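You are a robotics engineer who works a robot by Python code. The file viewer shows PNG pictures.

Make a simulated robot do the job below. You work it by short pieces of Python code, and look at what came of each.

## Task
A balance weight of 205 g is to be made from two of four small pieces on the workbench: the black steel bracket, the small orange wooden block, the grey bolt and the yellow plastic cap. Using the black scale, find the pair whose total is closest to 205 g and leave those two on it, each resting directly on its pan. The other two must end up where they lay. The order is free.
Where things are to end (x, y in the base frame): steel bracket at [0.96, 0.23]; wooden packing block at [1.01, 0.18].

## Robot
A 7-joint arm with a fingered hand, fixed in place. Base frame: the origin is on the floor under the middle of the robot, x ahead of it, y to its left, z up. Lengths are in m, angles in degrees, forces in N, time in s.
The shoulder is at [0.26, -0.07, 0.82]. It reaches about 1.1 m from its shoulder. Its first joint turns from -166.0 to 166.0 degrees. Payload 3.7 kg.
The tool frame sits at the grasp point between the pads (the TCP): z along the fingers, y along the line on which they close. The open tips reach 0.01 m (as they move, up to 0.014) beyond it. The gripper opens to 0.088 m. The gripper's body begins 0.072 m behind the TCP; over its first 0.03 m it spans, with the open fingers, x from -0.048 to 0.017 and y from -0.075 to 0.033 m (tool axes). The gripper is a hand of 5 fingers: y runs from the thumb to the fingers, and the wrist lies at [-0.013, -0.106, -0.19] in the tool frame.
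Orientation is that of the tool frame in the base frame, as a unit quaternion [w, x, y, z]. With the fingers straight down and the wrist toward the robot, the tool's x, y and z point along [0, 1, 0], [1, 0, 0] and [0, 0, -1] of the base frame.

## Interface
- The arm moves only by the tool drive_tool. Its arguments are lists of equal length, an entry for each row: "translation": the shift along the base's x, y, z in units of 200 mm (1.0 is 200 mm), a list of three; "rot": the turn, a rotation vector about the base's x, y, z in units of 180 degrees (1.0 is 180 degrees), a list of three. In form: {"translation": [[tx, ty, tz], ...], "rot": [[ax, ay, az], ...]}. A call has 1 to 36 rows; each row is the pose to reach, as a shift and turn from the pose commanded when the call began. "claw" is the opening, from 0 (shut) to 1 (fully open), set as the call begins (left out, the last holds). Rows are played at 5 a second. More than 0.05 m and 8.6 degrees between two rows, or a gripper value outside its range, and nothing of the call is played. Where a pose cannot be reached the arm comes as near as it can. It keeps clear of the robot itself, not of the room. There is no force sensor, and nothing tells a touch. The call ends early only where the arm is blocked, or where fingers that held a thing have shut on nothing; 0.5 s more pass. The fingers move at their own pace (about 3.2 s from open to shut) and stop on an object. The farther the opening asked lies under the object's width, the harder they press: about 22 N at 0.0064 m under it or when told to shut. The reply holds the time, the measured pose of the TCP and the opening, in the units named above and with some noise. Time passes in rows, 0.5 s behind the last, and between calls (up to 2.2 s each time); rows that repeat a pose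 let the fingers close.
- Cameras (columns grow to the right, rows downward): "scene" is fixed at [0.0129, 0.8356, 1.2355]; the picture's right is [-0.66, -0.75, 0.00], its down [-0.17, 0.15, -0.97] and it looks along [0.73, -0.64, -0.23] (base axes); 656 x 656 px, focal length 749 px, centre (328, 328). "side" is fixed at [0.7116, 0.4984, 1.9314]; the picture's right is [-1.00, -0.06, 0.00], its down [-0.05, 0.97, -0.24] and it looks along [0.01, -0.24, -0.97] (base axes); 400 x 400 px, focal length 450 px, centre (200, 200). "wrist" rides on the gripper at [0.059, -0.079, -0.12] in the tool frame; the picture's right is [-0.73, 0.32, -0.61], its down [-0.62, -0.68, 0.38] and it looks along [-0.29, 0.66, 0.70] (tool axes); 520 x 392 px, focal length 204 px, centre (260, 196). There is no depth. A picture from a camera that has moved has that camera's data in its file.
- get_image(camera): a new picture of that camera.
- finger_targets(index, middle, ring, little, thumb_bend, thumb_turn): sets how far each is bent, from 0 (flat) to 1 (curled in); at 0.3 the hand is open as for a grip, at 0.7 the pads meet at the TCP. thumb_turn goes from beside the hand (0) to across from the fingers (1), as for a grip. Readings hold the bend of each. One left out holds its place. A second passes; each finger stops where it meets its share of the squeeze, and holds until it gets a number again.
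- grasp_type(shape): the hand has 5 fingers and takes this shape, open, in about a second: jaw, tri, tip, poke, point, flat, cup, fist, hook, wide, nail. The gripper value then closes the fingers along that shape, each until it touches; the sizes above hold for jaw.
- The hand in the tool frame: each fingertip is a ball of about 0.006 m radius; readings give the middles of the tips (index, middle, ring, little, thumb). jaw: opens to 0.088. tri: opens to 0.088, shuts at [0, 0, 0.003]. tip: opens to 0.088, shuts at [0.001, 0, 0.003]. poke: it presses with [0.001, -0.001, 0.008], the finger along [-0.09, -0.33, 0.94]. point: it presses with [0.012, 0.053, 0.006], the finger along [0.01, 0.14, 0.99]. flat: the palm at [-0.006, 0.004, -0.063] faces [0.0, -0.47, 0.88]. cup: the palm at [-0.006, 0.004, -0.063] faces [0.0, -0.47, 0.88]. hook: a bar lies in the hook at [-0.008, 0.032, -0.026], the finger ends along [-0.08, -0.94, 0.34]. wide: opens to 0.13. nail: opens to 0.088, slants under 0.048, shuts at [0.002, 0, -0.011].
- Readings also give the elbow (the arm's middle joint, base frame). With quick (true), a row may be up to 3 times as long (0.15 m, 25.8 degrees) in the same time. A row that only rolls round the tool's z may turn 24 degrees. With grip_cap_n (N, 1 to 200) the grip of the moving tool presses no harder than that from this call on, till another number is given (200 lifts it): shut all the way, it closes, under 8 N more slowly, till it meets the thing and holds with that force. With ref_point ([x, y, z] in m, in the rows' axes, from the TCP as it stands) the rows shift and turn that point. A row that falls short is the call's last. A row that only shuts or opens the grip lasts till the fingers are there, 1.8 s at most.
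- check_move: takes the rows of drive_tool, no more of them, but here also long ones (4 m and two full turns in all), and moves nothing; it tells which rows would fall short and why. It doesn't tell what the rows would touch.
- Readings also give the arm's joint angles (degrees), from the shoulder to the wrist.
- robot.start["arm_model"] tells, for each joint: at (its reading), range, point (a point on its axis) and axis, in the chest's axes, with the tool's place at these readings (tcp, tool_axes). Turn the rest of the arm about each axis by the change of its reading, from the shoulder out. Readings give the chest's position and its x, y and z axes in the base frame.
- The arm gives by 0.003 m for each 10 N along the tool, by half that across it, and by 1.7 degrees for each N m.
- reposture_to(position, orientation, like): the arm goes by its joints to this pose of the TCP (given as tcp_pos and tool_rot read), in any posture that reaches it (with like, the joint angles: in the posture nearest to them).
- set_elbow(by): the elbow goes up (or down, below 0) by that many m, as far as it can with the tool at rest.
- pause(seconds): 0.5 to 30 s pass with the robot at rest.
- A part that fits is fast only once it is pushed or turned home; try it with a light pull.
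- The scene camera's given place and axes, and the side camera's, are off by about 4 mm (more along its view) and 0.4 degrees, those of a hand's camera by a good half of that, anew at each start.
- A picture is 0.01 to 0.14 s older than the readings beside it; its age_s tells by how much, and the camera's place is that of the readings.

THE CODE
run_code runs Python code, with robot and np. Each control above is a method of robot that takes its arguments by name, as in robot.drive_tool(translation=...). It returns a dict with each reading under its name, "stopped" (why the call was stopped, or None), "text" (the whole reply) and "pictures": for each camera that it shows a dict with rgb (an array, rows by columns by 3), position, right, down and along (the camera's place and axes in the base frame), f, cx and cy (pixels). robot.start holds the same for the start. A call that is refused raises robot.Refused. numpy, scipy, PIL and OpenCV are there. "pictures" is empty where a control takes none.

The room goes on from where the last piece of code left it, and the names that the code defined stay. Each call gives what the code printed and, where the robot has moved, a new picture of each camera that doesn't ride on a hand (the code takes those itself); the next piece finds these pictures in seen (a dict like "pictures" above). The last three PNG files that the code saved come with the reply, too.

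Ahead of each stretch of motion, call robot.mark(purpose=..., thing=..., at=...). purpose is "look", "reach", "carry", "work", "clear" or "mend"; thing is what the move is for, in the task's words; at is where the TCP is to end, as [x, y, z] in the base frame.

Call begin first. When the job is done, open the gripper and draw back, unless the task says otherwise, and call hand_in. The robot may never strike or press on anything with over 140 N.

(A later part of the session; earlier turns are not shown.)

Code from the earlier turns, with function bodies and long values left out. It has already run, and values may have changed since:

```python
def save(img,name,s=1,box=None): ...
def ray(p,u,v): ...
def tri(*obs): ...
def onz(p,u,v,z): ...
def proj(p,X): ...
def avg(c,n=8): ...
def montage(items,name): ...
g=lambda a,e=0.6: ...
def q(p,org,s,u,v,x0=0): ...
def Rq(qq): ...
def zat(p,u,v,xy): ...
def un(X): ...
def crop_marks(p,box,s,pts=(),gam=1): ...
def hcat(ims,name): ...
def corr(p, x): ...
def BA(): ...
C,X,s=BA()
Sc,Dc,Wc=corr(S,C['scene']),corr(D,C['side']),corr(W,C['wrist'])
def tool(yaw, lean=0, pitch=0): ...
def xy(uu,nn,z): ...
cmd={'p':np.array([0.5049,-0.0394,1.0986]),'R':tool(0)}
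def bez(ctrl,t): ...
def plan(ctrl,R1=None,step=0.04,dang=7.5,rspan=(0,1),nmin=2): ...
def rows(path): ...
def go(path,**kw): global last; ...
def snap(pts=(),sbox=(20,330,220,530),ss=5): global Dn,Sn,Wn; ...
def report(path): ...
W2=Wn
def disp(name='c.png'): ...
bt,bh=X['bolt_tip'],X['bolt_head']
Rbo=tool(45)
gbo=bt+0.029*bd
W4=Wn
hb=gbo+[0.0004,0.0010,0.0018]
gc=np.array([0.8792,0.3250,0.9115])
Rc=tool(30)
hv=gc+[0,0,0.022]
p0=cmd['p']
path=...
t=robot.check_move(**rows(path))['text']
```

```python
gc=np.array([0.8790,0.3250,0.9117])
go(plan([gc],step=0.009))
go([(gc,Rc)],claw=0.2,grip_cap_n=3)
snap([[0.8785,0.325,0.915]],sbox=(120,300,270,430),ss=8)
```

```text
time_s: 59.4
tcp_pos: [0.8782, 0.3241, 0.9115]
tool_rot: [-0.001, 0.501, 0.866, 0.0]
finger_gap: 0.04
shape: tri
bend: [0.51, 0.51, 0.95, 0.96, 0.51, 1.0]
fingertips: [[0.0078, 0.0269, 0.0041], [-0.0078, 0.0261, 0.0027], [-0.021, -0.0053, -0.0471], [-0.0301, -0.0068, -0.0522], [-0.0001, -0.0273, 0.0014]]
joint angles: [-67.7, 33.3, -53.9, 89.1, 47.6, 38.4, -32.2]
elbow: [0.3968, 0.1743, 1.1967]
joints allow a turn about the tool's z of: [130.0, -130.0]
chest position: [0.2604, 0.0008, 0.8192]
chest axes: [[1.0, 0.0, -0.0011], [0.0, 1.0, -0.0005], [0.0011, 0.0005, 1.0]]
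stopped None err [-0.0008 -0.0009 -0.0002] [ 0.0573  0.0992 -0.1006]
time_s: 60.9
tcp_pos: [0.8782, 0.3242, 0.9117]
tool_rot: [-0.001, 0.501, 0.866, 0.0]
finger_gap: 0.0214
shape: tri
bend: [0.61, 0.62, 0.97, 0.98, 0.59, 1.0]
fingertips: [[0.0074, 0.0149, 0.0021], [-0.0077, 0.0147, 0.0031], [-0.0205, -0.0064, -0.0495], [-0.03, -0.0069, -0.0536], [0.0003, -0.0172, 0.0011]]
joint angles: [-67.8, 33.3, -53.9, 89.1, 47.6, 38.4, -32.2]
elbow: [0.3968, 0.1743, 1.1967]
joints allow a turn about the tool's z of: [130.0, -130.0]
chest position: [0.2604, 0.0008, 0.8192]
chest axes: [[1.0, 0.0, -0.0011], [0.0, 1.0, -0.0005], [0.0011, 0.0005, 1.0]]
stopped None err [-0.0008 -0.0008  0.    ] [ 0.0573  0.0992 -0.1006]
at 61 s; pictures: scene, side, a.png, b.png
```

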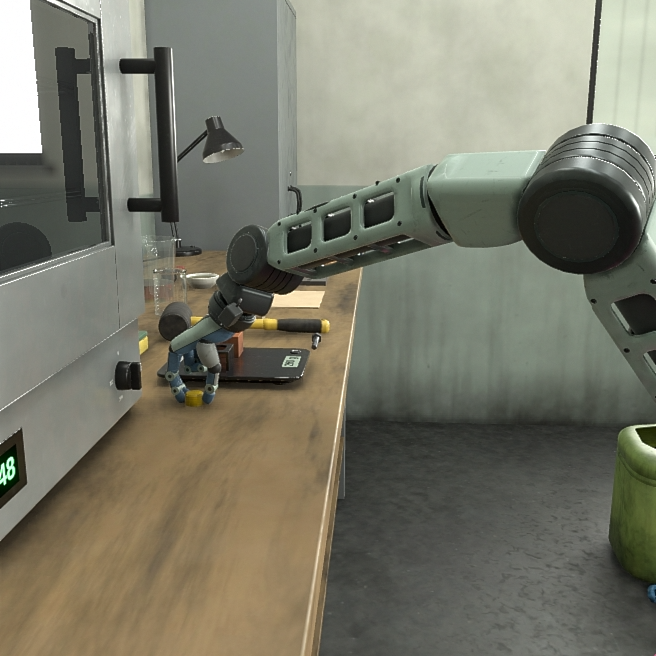

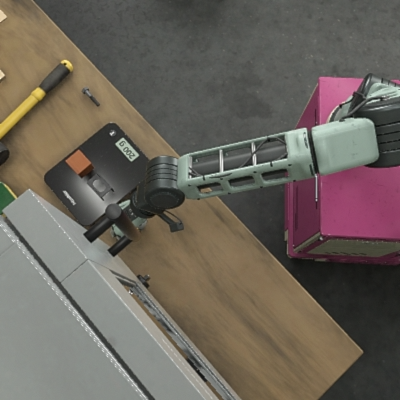

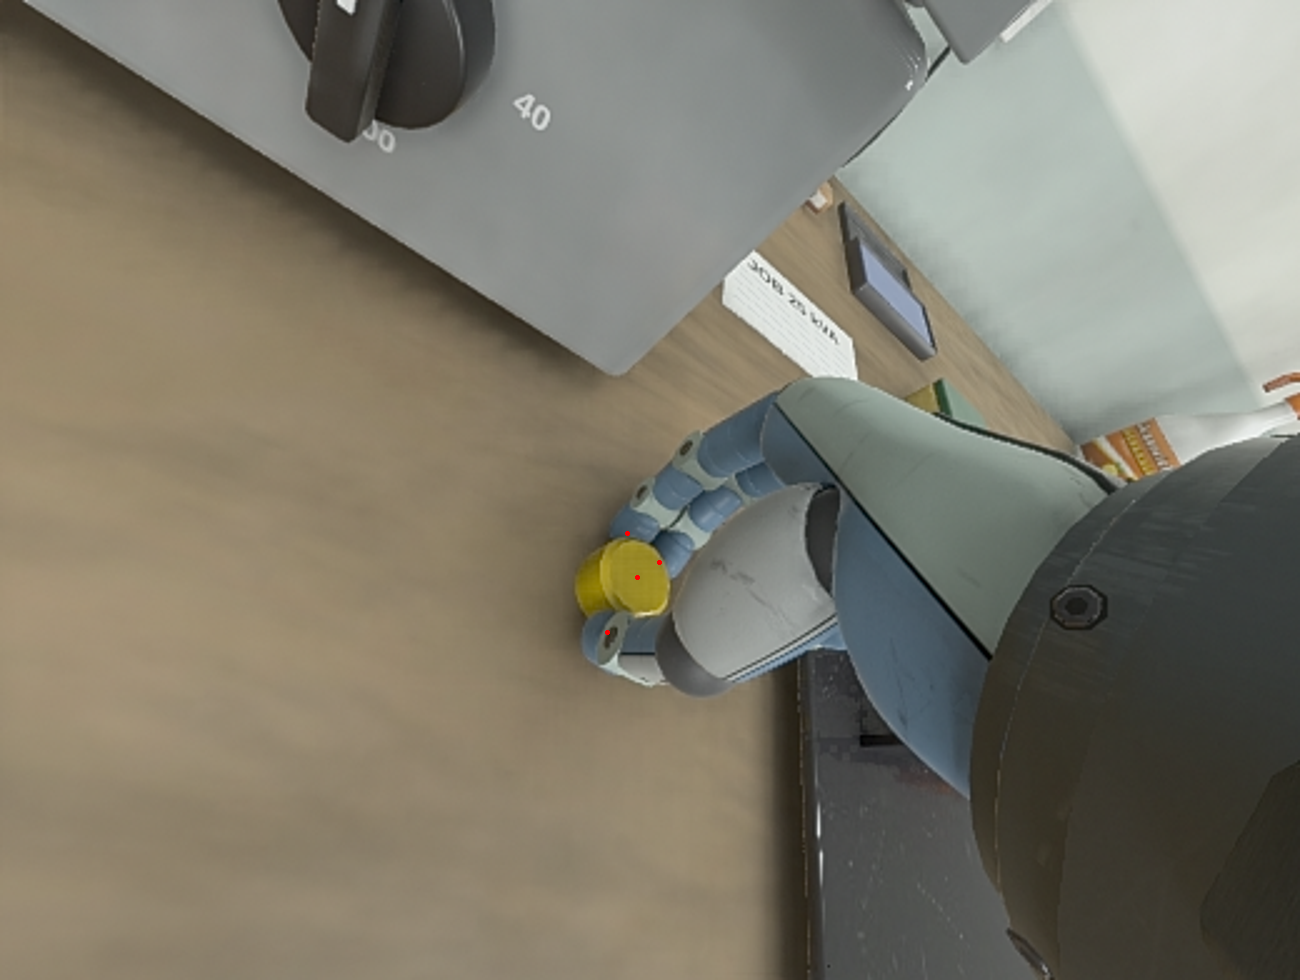

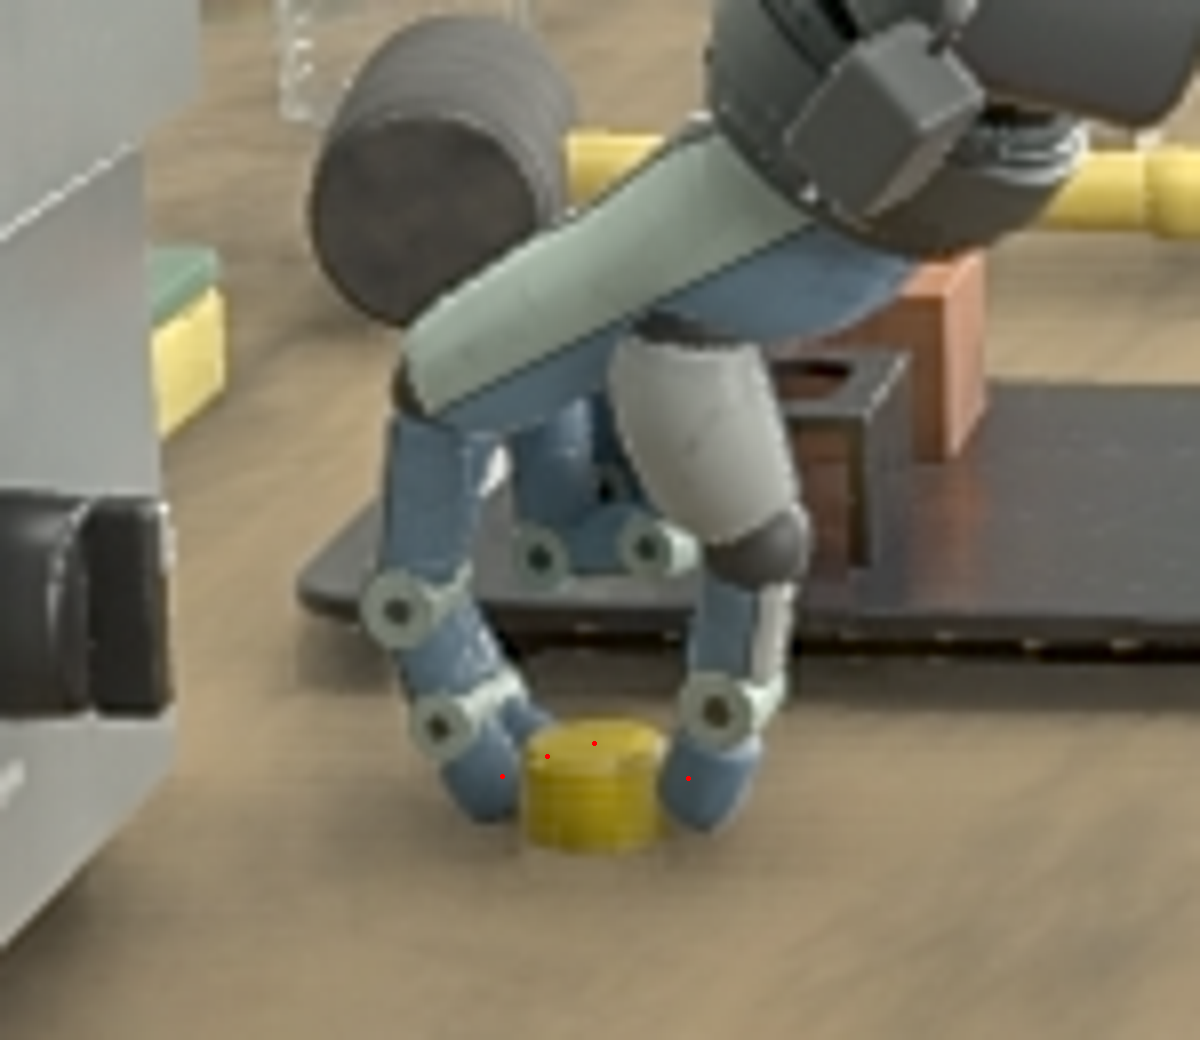

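```python
wc_=xy(0.543,0.123,0.9295)
mid=xy(.61,.14,.965)
path=plan([gc+[0,0,0.05],mid,wc_+[0,0,0.04],wc_+[0,0,0.010]],step=0.024)+[(wc_+[0,0,h],Rc) for h in (0.004,0.001,0)]
report(path)
robot.mark(purpose='carry',thing='yellow plastic cap',at=wc_.tolist())
go(path)
if last['stopped'] is None and last['finger_gap']>0.019:
    robot.mark(purpose='clear',thing='yellow plastic cap',at=wc_.tolist())
    go([(wc_,Rc)],claw=0.39)
snap(sbox=(190,290,330,400),ss=9)
```

```text
[0.6444 0.2043 0.9205] maxn 0.249 minz 0.910 wrist [0.6591 0.0985 1.1105] to handle 0.130 cam [0.7217 0.1431 1.0405]
[0.6414 0.1995 0.9333] maxn 0.244 minz 0.922 wrist [0.656  0.0937 1.1233] to handle 0.131 cam [0.7187 0.1383 1.0533]
[0.6337 0.1889 0.9455] maxn 0.233 minz 0.935 wrist [0.6483 0.0831 1.1355] to handle 0.142 cam [0.711  0.1277 1.0655]
[0.6214 0.1748 0.9542] maxn 0.219 minz 0.943 wrist [0.6361 0.069  1.1442] to handle 0.159 cam [0.6987 0.1136 1.0742]
[0.606  0.1601 0.9593] maxn 0.205 minz 0.948 wrist [0.6206 0.0543 1.1493] to handle 0.179 cam [0.6833 0.0989 1.0793]
[0.5888 0.1466 0.9613] maxn 0.191 minz 0.950 wrist [0.6035 0.0409 1.1513] to handle 0.199 cam [0.6661 0.0854 1.0813]
[0.5715 0.1356 0.9604] maxn 0.180 minz 0.949 wrist [0.5861 0.0298 1.1504] to handle 0.218 cam [0.6487 0.0744 1.0804]
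[0.5559 0.1278 0.9561] maxn 0.172 minz 0.945 wrist [0.5705 0.022  1.1461] to handle 0.234 cam [0.6331 0.0665 1.0761]
[0.5454 0.1237 0.9479] maxn 0.168 minz 0.937 wrist [0.56   0.0179 1.1379] to handle 0.244 cam [0.6227 0.0625 1.0679]
[0.543  0.123  0.9395] maxn 0.168 minz 0.928 wrist [0.5576 0.0172 1.1295] to handle 0.246 cam [0.6203 0.0618 1.0595]
[0.543  0.123  0.9335] maxn 0.168 minz 0.922 wrist [0.5576 0.0172 1.1235] to handle 0.247 cam [0.6203 0.0618 1.0535]
[0.543  0.123  0.9305] maxn 0.168 minz 0.919 wrist [0.5576 0.0172 1.1205] to handle 0.247 cam [0.6203 0.0618 1.0505]
[0.543  0.123  0.9295] maxn 0.168 minz 0.918 wrist [0.5576 0.0172 1.1195] to handle 0.248 cam [0.6203 0.0618 1.0495]
time_s: 63.9
tcp_pos: [0.8921, 0.1929, 0.9311]
tool_rot: [-0.001, 0.501, 0.866, 0.0]
finger_gap: 0.0207
shape: tri
bend: [0.61, 0.62, 0.99, 1.0, 0.59, 1.0]
fingertips: [[0.0074, 0.0149, 0.0021], [-0.0077, 0.0147, 0.0031], [-0.0213, -0.0047, -0.0512], [-0.0303, -0.0063, -0.0567], [0.0009, -0.0178, 0.0018]]
joint angles: [-59.2, 25.9, -53.2, 95.6, 49.2, 39.5, -45.5]
elbow: [0.4019, 0.1062, 1.2304]
joints allow a turn about the tool's z of: [150.0, -130.0]
chest position: [0.2604, 0.0006, 0.8192]
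chest axes: [[1.0, -0.0001, -0.0011], [0.0001, 1.0, -0.0003], [0.0011, 0.0003, 1.0]]
stopped None err [-0.0005 -0.0019  0.0016] [ 0.0573  0.0992 -0.1006]
time_s: 65.3
tcp_pos: [0.892, 0.193, 0.9311]
tool_rot: [-0.001, 0.501, 0.866, 0.0]
finger_gap: 0.0345
shape: tri
bend: [0.54, 0.55, 0.96, 0.97, 0.54, 1.0]
fingertips: [[0.007, 0.0226, 0.0036], [-0.0071, 0.0222, 0.003], [-0.021, -0.0058, -0.0489], [-0.0308, -0.0056, -0.0533], [-0.0001, -0.0242, 0.0016]]
joint angles: [-59.3, 25.9, -53.3, 95.6, 49.1, 39.6, -45.4]
elbow: [0.4019, 0.1062, 1.2304]
joints allow a turn about the tool's z of: [150.0, -130.0]
chest position: [0.2604, 0.0006, 0.8192]
chest axes: [[1.0, 0.0, -0.0011], [0.0, 1.0, -0.0003], [0.0011, 0.0003, 1.0]]
stopped None err [-0.0006 -0.0018  0.0016] [ 0.0573  0.0992 -0.1006]
at 65 s; pictures: scene, side, a.png, b.png
```

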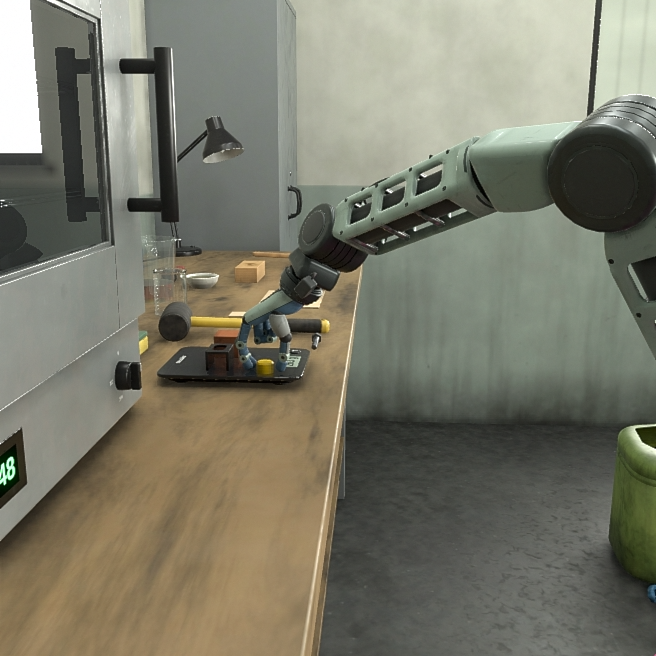

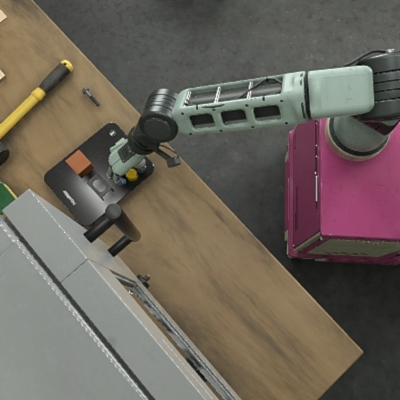

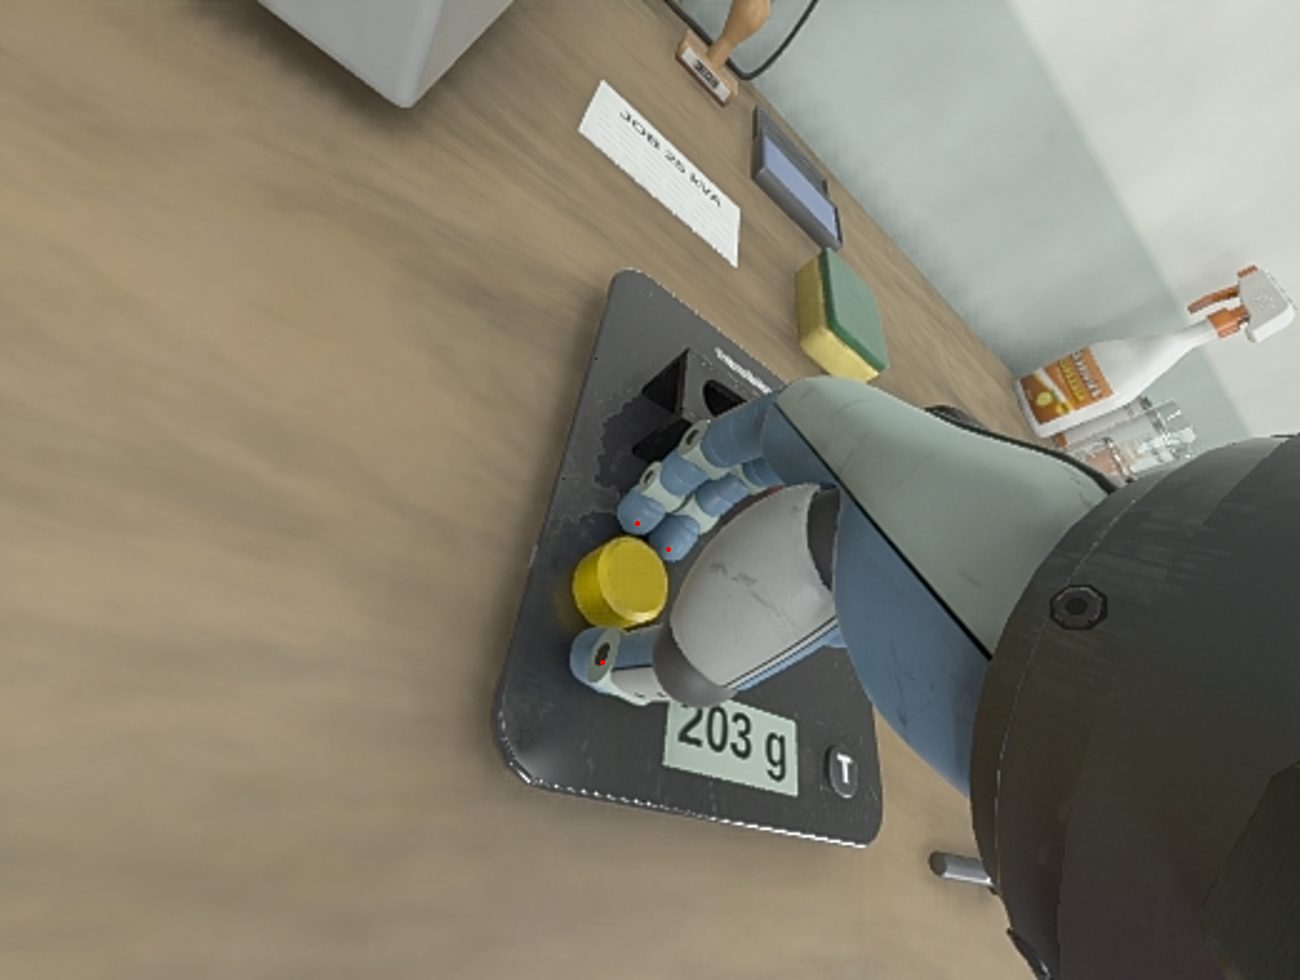

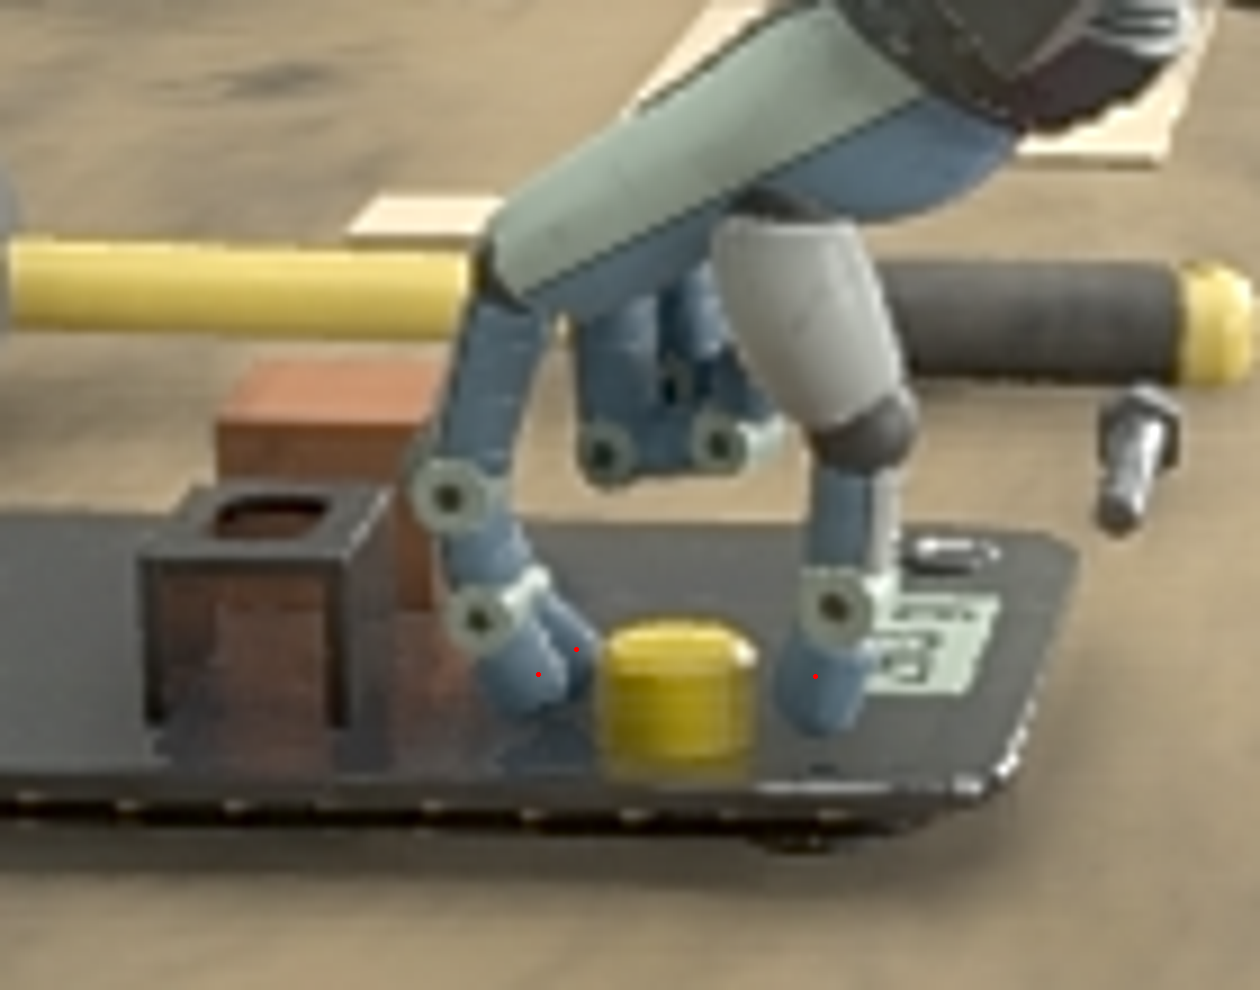

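```python
robot.mark(purpose='reach',thing='yellow plastic cap',at=wc_.tolist())
go([(wc_,Rc)],claw=0.2,grip_cap_n=3)
if last['finger_gap']>0.0195:
    hc=gc+[0.0003,0.0003,0.0006]
    path=plan([wc_+[0,0,0.04],mid,gc+[0,0,0.055],gc+[0,0,0.04],hc+[0,0,0.010]],step=0.024)+[(hc+[0,0,h],Rc) for h in (0.004,0.001,0)]
    report(path)
    robot.mark(purpose='carry',thing='yellow plastic cap',at=hc.tolist())
    go(path)
snap([[0.8785,0.325,0.915]],sbox=(120,300,320,430),ss=6)
```

```text
time_s: 66.6
tcp_pos: [0.892, 0.193, 0.9311]
tool_rot: [-0.001, 0.501, 0.866, 0.0]
finger_gap: 0.0202
shape: tri
bend: [0.61, 0.62, 0.98, 0.99, 0.6, 1.0]
fingertips: [[0.0071, 0.015, 0.0042], [-0.0087, 0.0148, 0.0022], [-0.0203, -0.006, -0.0508], [-0.0314, -0.0071, -0.0554], [-0.0004, -0.0179, 0.0023]]
joint angles: [-59.3, 25.9, -53.3, 95.6, 49.1, 39.6, -45.4]
elbow: [0.4019, 0.1062, 1.2304]
joints allow a turn about the tool's z of: [150.0, -130.0]
chest position: [0.2604, 0.0006, 0.8192]
chest axes: [[1.0, 0.0, -0.0011], [0.0, 1.0, -0.0003], [0.0011, 0.0003, 1.0]]
stopped None err [-0.0006 -0.0018  0.0016] [ 0.0573  0.0992 -0.1006]
[0.5446 0.1235 0.9385] maxn 0.168 minz 0.927 wrist [0.5592 0.0177 1.1285] to handle 0.245 cam [0.6218 0.0622 1.0585]
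[0.553  0.1267 0.9496] maxn 0.171 minz 0.939 wrist [0.5676 0.0209 1.1396] to handle 0.236 cam [0.6303 0.0654 1.0696]
[0.5681 0.1342 0.9573] maxn 0.179 minz 0.946 wrist [0.5827 0.0284 1.1473] to handle 0.221 cam [0.6454 0.073  1.0773]
[0.5857 0.1453 0.9613] maxn 0.190 minz 0.950 wrist [0.6003 0.0395 1.1513] to handle 0.202 cam [0.663  0.0841 1.0813]
[0.6036 0.1592 0.9624] maxn 0.204 minz 0.951 wrist [0.6182 0.0534 1.1524] to handle 0.181 cam [0.6809 0.0979 1.0824]
[0.6201 0.1745 0.9609] maxn 0.219 minz 0.950 wrist [0.6347 0.0688 1.1509] to handle 0.159 cam [0.6974 0.1133 1.0809]
[0.6339 0.1899 0.956 ] maxn 0.235 minz 0.945 wrist [0.6485 0.0841 1.146 ] to handle 0.139 cam [0.7111 0.1287 1.076 ]
[0.6427 0.2018 0.9453] maxn 0.246 minz 0.934 wrist [0.6573 0.096  1.1353] to handle 0.126 cam [0.72   0.1405 1.0653]
[0.6448 0.2053 0.9315] maxn 0.250 minz 0.920 wrist [0.6594 0.0995 1.1215] to handle 0.125 cam [0.7221 0.144  1.0515]
[0.6449 0.2056 0.9223] maxn 0.250 minz 0.911 wrist [0.6595 0.0998 1.1123] to handle 0.128 cam [0.7222 0.1443 1.0423]
[0.6449 0.2056 0.9163] maxn 0.250 minz 0.905 wrist [0.6595 0.0998 1.1063] to handle 0.130 cam [0.7222 0.1443 1.0363]
[0.6449 0.2056 0.9133] maxn 0.250 minz 0.902 wrist [0.6595 0.0998 1.1033] to handle 0.131 cam [0.7222 0.1443 1.0333]
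[0.6449 0.2056 0.9123] maxn 0.250 minz 0.901 wrist [0.6595 0.0998 1.1023] to handle 0.131 cam [0.7222 0.1443 1.0323]
time_s: 69.5
tcp_pos: [0.8788, 0.3251, 0.9129]
tool_rot: [-0.001, 0.501, 0.866, 0.0]
finger_gap: 0.0206
shape: tri
bend: [0.61, 0.63, 0.99, 1.0, 0.59, 1.0]
fingertips: [[0.0078, 0.0147, 0.0045], [-0.0076, 0.0144, 0.0018], [-0.0211, -0.0042, -0.0507], [-0.0314, -0.006, -0.0547], [0.0007, -0.0183, 0.0018]]
joint angles: [-68.4, 33.7, -55.1, 89.0, 48.4, 39.0, -32.6]
elbow: [0.3937, 0.1749, 1.1917]
joints allow a turn about the tool's z of: [130.0, -130.0]
chest position: [0.2614, -0.0002, 0.8192]
chest axes: [[1.0, 0.0, -0.0011], [0.0, 1.0, -0.0005], [0.0011, 0.0005, 1.0]]
stopped None err [-0.0005 -0.0002  0.0006] [ 0.0573  0.0992 -0.1006]
at 70 s; pictures: scene, side, a.png, b.png
```

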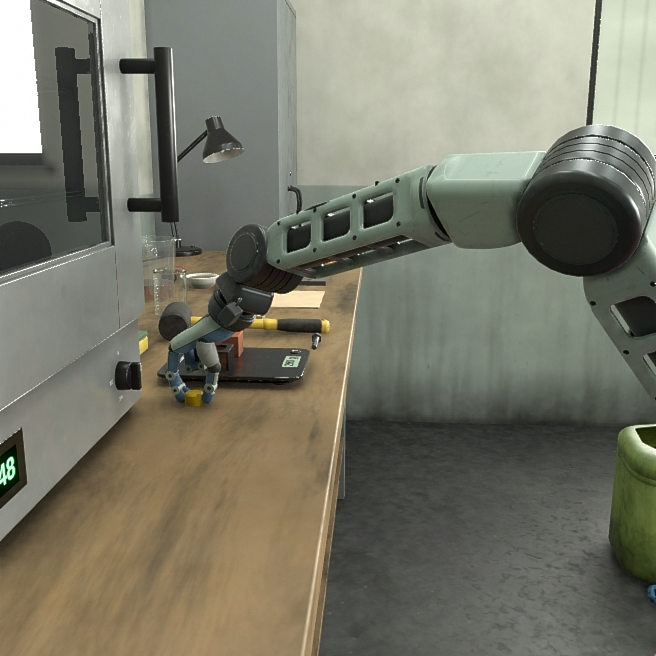

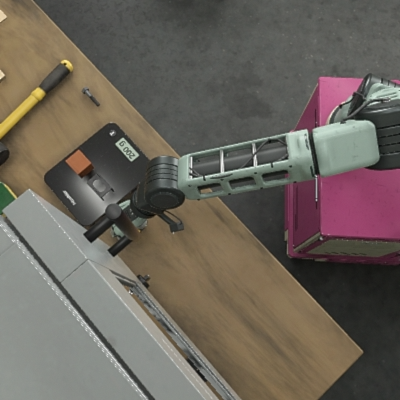

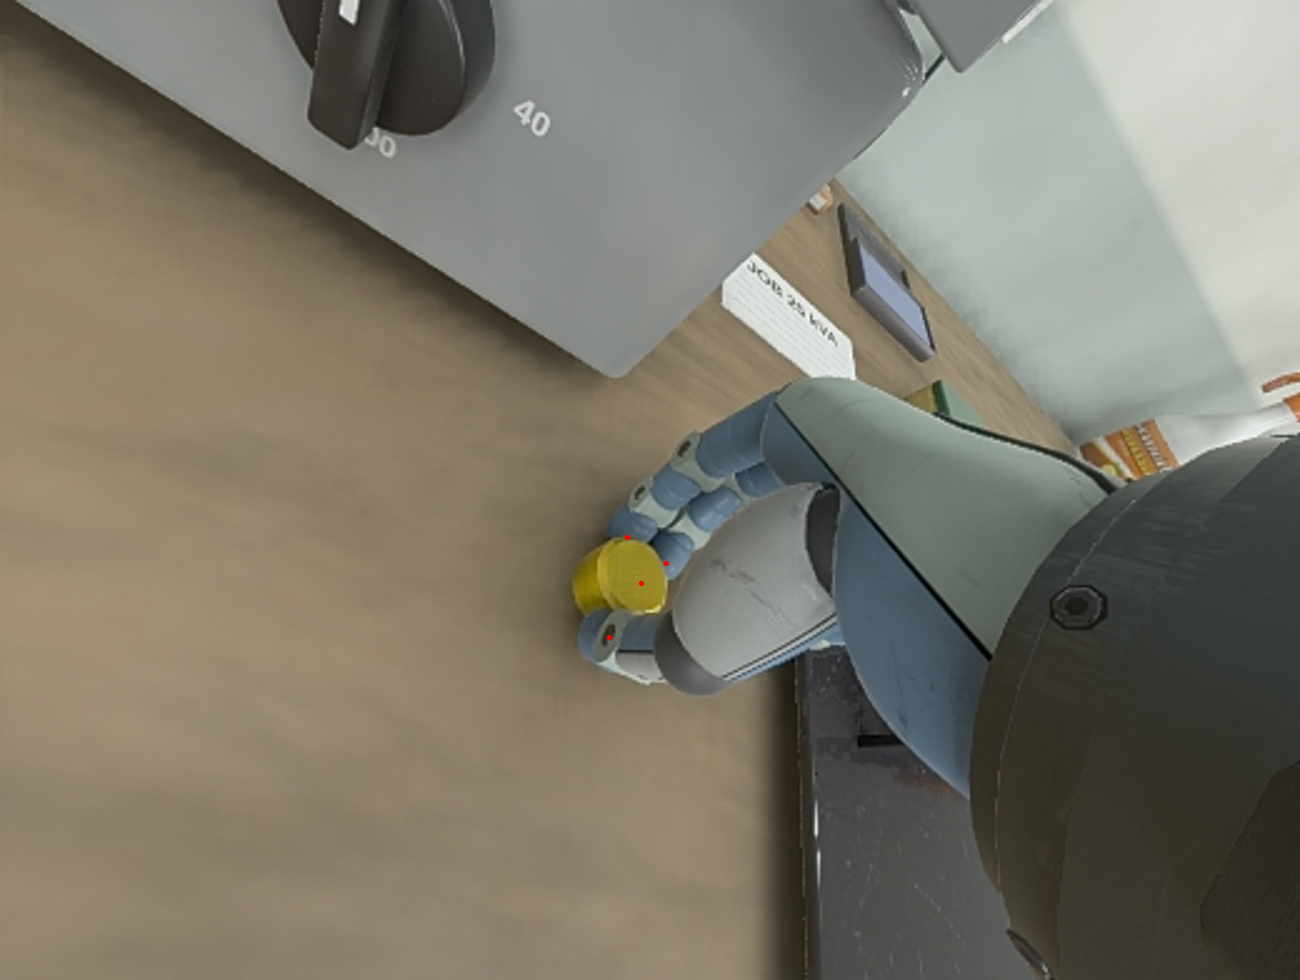

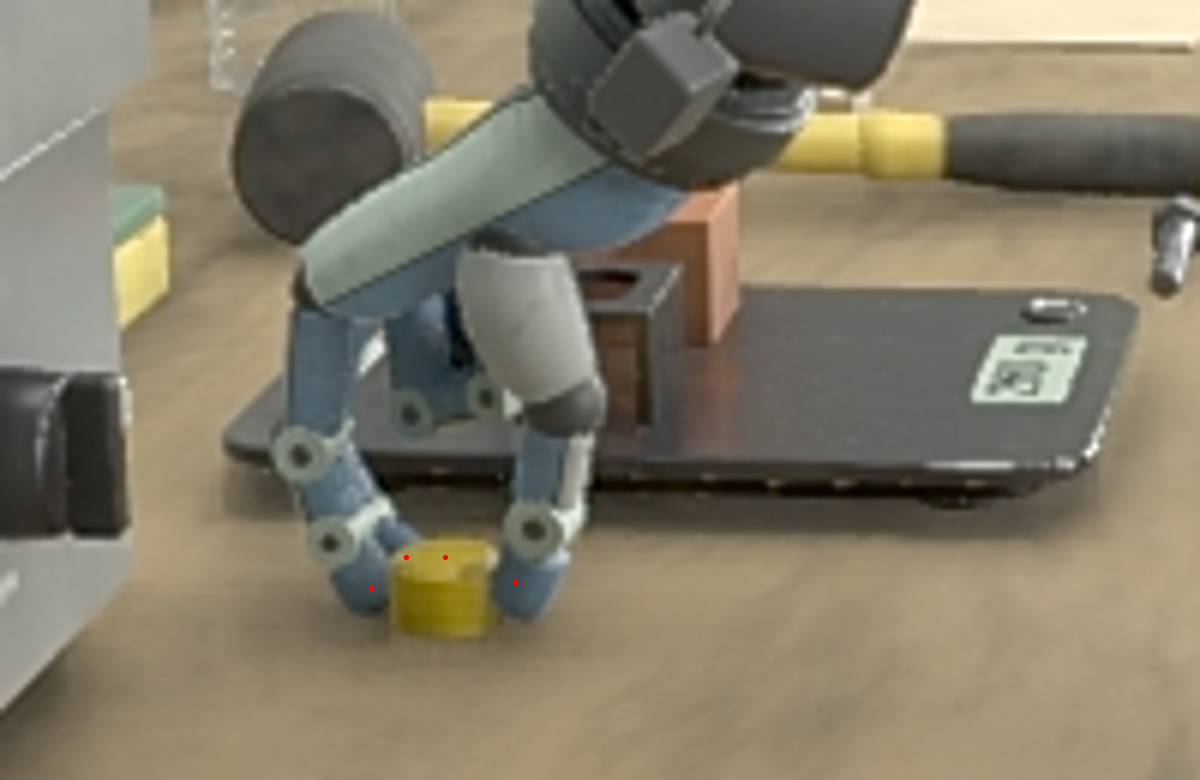

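```python
end=xy(.66,-0.04,1.06)
robot.mark(purpose='clear',thing='yellow plastic cap',at=end.tolist())
go([(hc,Rc)],claw=0.38)
path=plan([hc+[0,0,0.05],xy(.645,.17,.99),end],step=0.04)
report(path)
go(path,claw=1.0)
Sf=corr(avg('scene',6),C['scene']);Df=corr(avg('side',6),C['side'])
hcat([crop_marks(Sc,(100,230,380,440),3),crop_marks(Sf,(100,230,380,440),3)],'a.png')
hcat([crop_marks(Dc,(0,40,180,300),4,[],.7),crop_marks(Df,(0,40,180,300),4,[[.96,.23,.947],[1.01,.18,.952]],.7)],'b.png')
disp()
```

```text
time_s: 71.0
tcp_pos: [0.8787, 0.3253, 0.9131]
tool_rot: [-0.001, 0.501, 0.866, 0.0]
finger_gap: 0.0324
shape: tri
bend: [0.54, 0.55, 0.96, 0.97, 0.55, 1.0]
fingertips: [[0.0081, 0.0225, 0.0036], [-0.0071, 0.0226, 0.0031], [-0.0205, -0.0047, -0.0473], [-0.0306, -0.0057, -0.0533], [-0.0001, -0.0228, 0.0022]]
joint angles: [-68.4, 33.7, -55.1, 89.0, 48.4, 39.0, -32.6]
elbow: [0.3973, 0.1773, 1.1978]
joints allow a turn about the tool's z of: [130.0, -130.0]
chest position: [0.2614, -0.0003, 0.8192]
chest axes: [[1.0, 0.0, -0.0011], [0.0, 1.0, -0.0005], [0.0011, 0.0005, 1.0]]
stopped None err [-0.0006 -0.      0.0008] [ 0.0573  0.0992 -0.1006]
[0.6449 0.2041 0.9283] maxn 0.249 minz 0.917 wrist [0.6595 0.0983 1.1183] to handle 0.127 cam [0.7222 0.1428 1.0483]
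[0.6453 0.1936 0.9513] maxn 0.238 minz 0.940 wrist [0.6599 0.0878 1.1413] to handle 0.132 cam [0.7226 0.1323 1.0713]
[0.6464 0.1697 0.9732] maxn 0.214 minz 0.962 wrist [0.661  0.064  1.1632] to handle 0.153 cam [0.7237 0.1085 1.0932]
[0.6482 0.1376 0.992 ] maxn 0.182 minz 0.981 wrist [0.6628 0.0318 1.182 ] to handle 0.183 cam [0.7255 0.0764 1.112 ]
[0.6504 0.1016 1.0084] maxn 0.146 minz 0.997 wrist [ 0.665  -0.0042  1.1984] to handle 0.218 cam [0.7277 0.0404 1.1284]
[0.6528 0.0649 1.0231] maxn 0.109 minz 1.012 wrist [ 0.6674 -0.0409  1.2131] to handle 0.254 cam [0.73   0.0036 1.1431]
[0.6551 0.0299 1.0359] maxn 0.075 minz 1.025 wrist [ 0.6697 -0.0758  1.2259] to handle 0.288 cam [ 0.7324 -0.0313  1.1559]
[ 0.6572 -0.0007  1.0467] maxn 0.044 minz 1.036 wrist [ 0.6718 -0.1065  1.2367] to handle 0.318 cam [ 0.7345 -0.062   1.1667]
[ 0.6589 -0.0248  1.0549] maxn 0.020 minz 1.044 wrist [ 0.6735 -0.1306  1.2449] to handle 0.342 cam [ 0.7362 -0.086   1.1749]
[ 0.66 -0.04  1.06] maxn 0.005 minz 1.049 wrist [ 0.6746 -0.1458  1.25  ] to handle 0.357 cam [ 0.7373 -0.1012  1.18  ]
time_s: 74.0
tcp_pos: [0.6936, 0.1604, 1.06]
tool_rot: [-0.001, 0.501, 0.866, 0.0]
finger_gap: 0.0869
shape: tri
bend: [0.32, 0.3, 0.95, 0.96, 0.3, 0.98]
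fingertips: [[0.0063, 0.0474, 0.0031], [-0.0071, 0.0501, 0.0033], [-0.0208, -0.0059, -0.0463], [-0.0303, -0.0077, -0.0519], [-0.0001, -0.0501, 0.0006]]
joint angles: [-93.1, -17.1, -53.0, 109.5, -25.0, 45.6, 18.9]
elbow: [0.2983, -0.1827, 1.2731]
joints allow a turn about the tool's z of: [150.0, -140.0]
chest position: [0.2613, -0.001, 0.8186]
chest axes: [[1.0, -0.0001, -0.0009], [0.0001, 1.0, 0.0003], [0.0009, -0.0003, 1.0]]
stopped None err [-0.001  -0.0024  0.    ] [ 0.0573  0.0992 -0.1006]
at 74 s; pictures: scene, side, a.png, b.png, c.png
```

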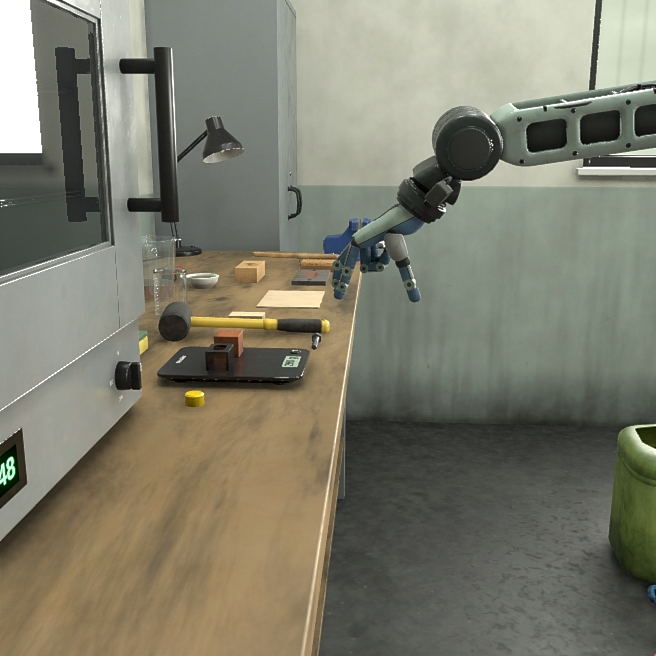

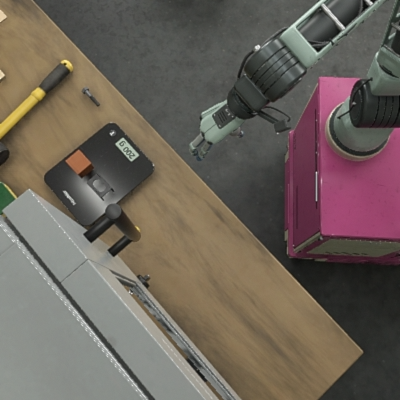

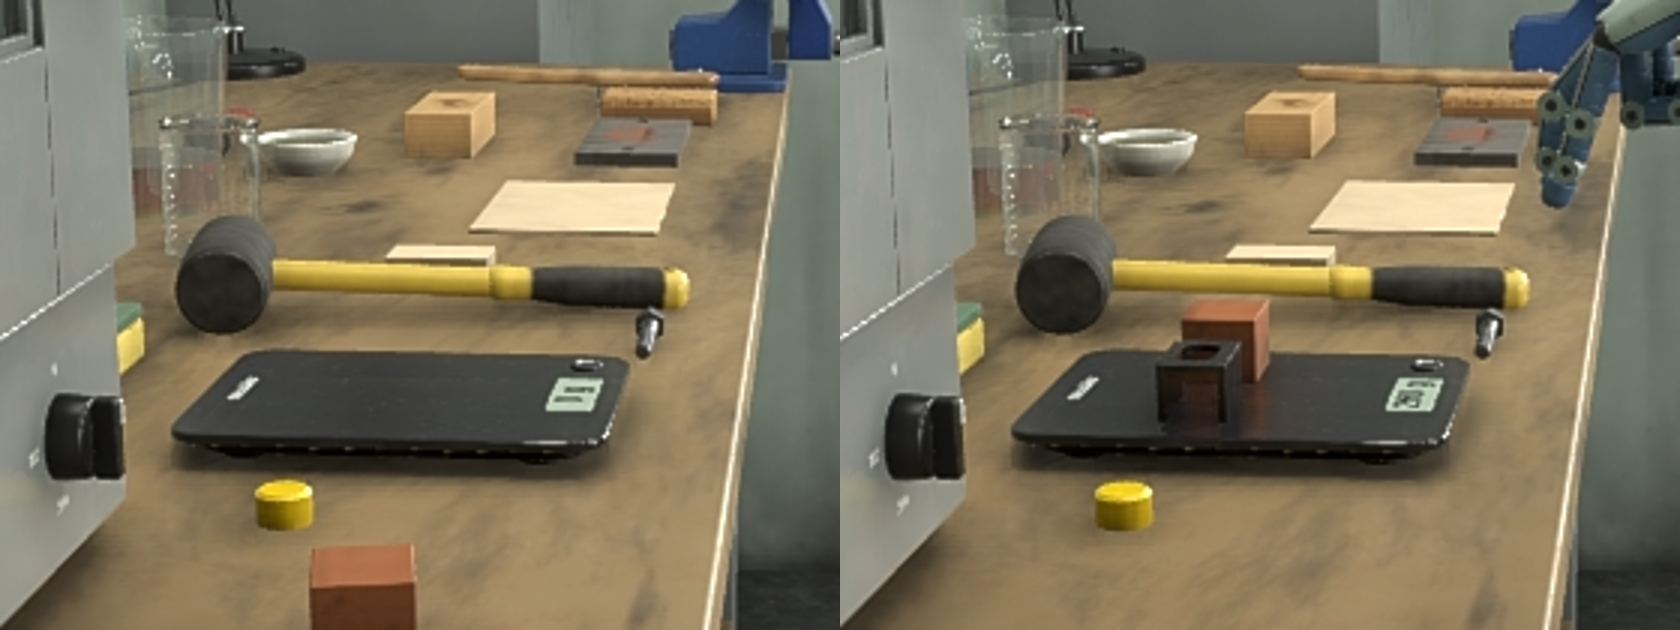

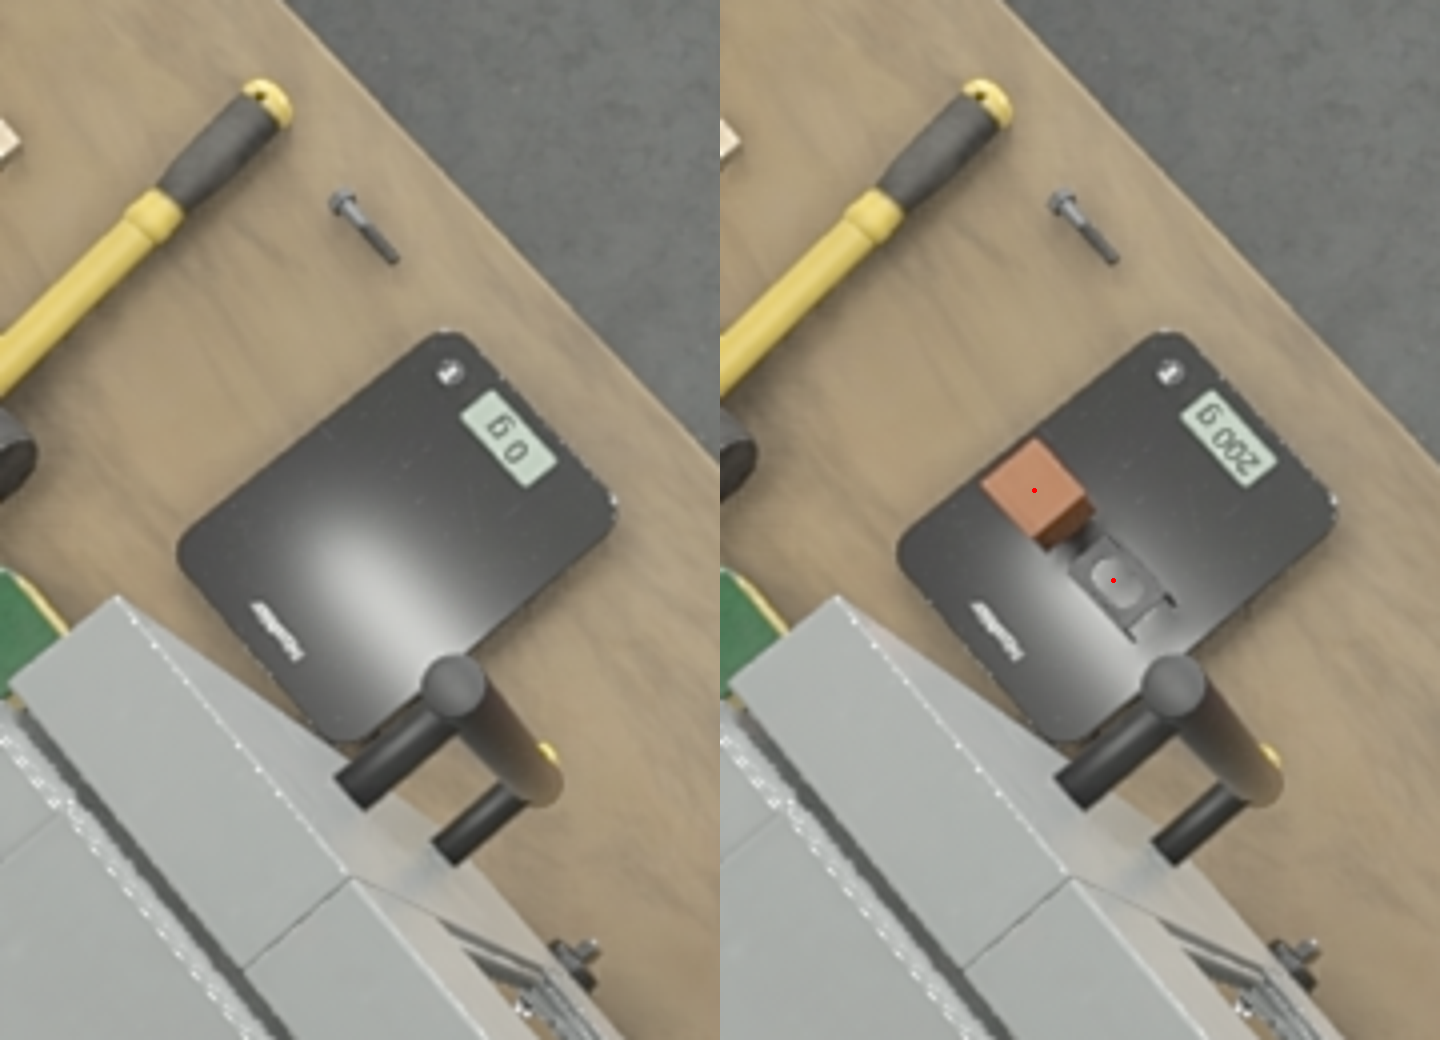

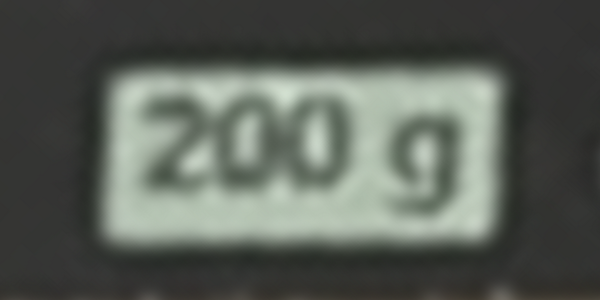

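Request:
hand_in()

```text
Handed in.
```

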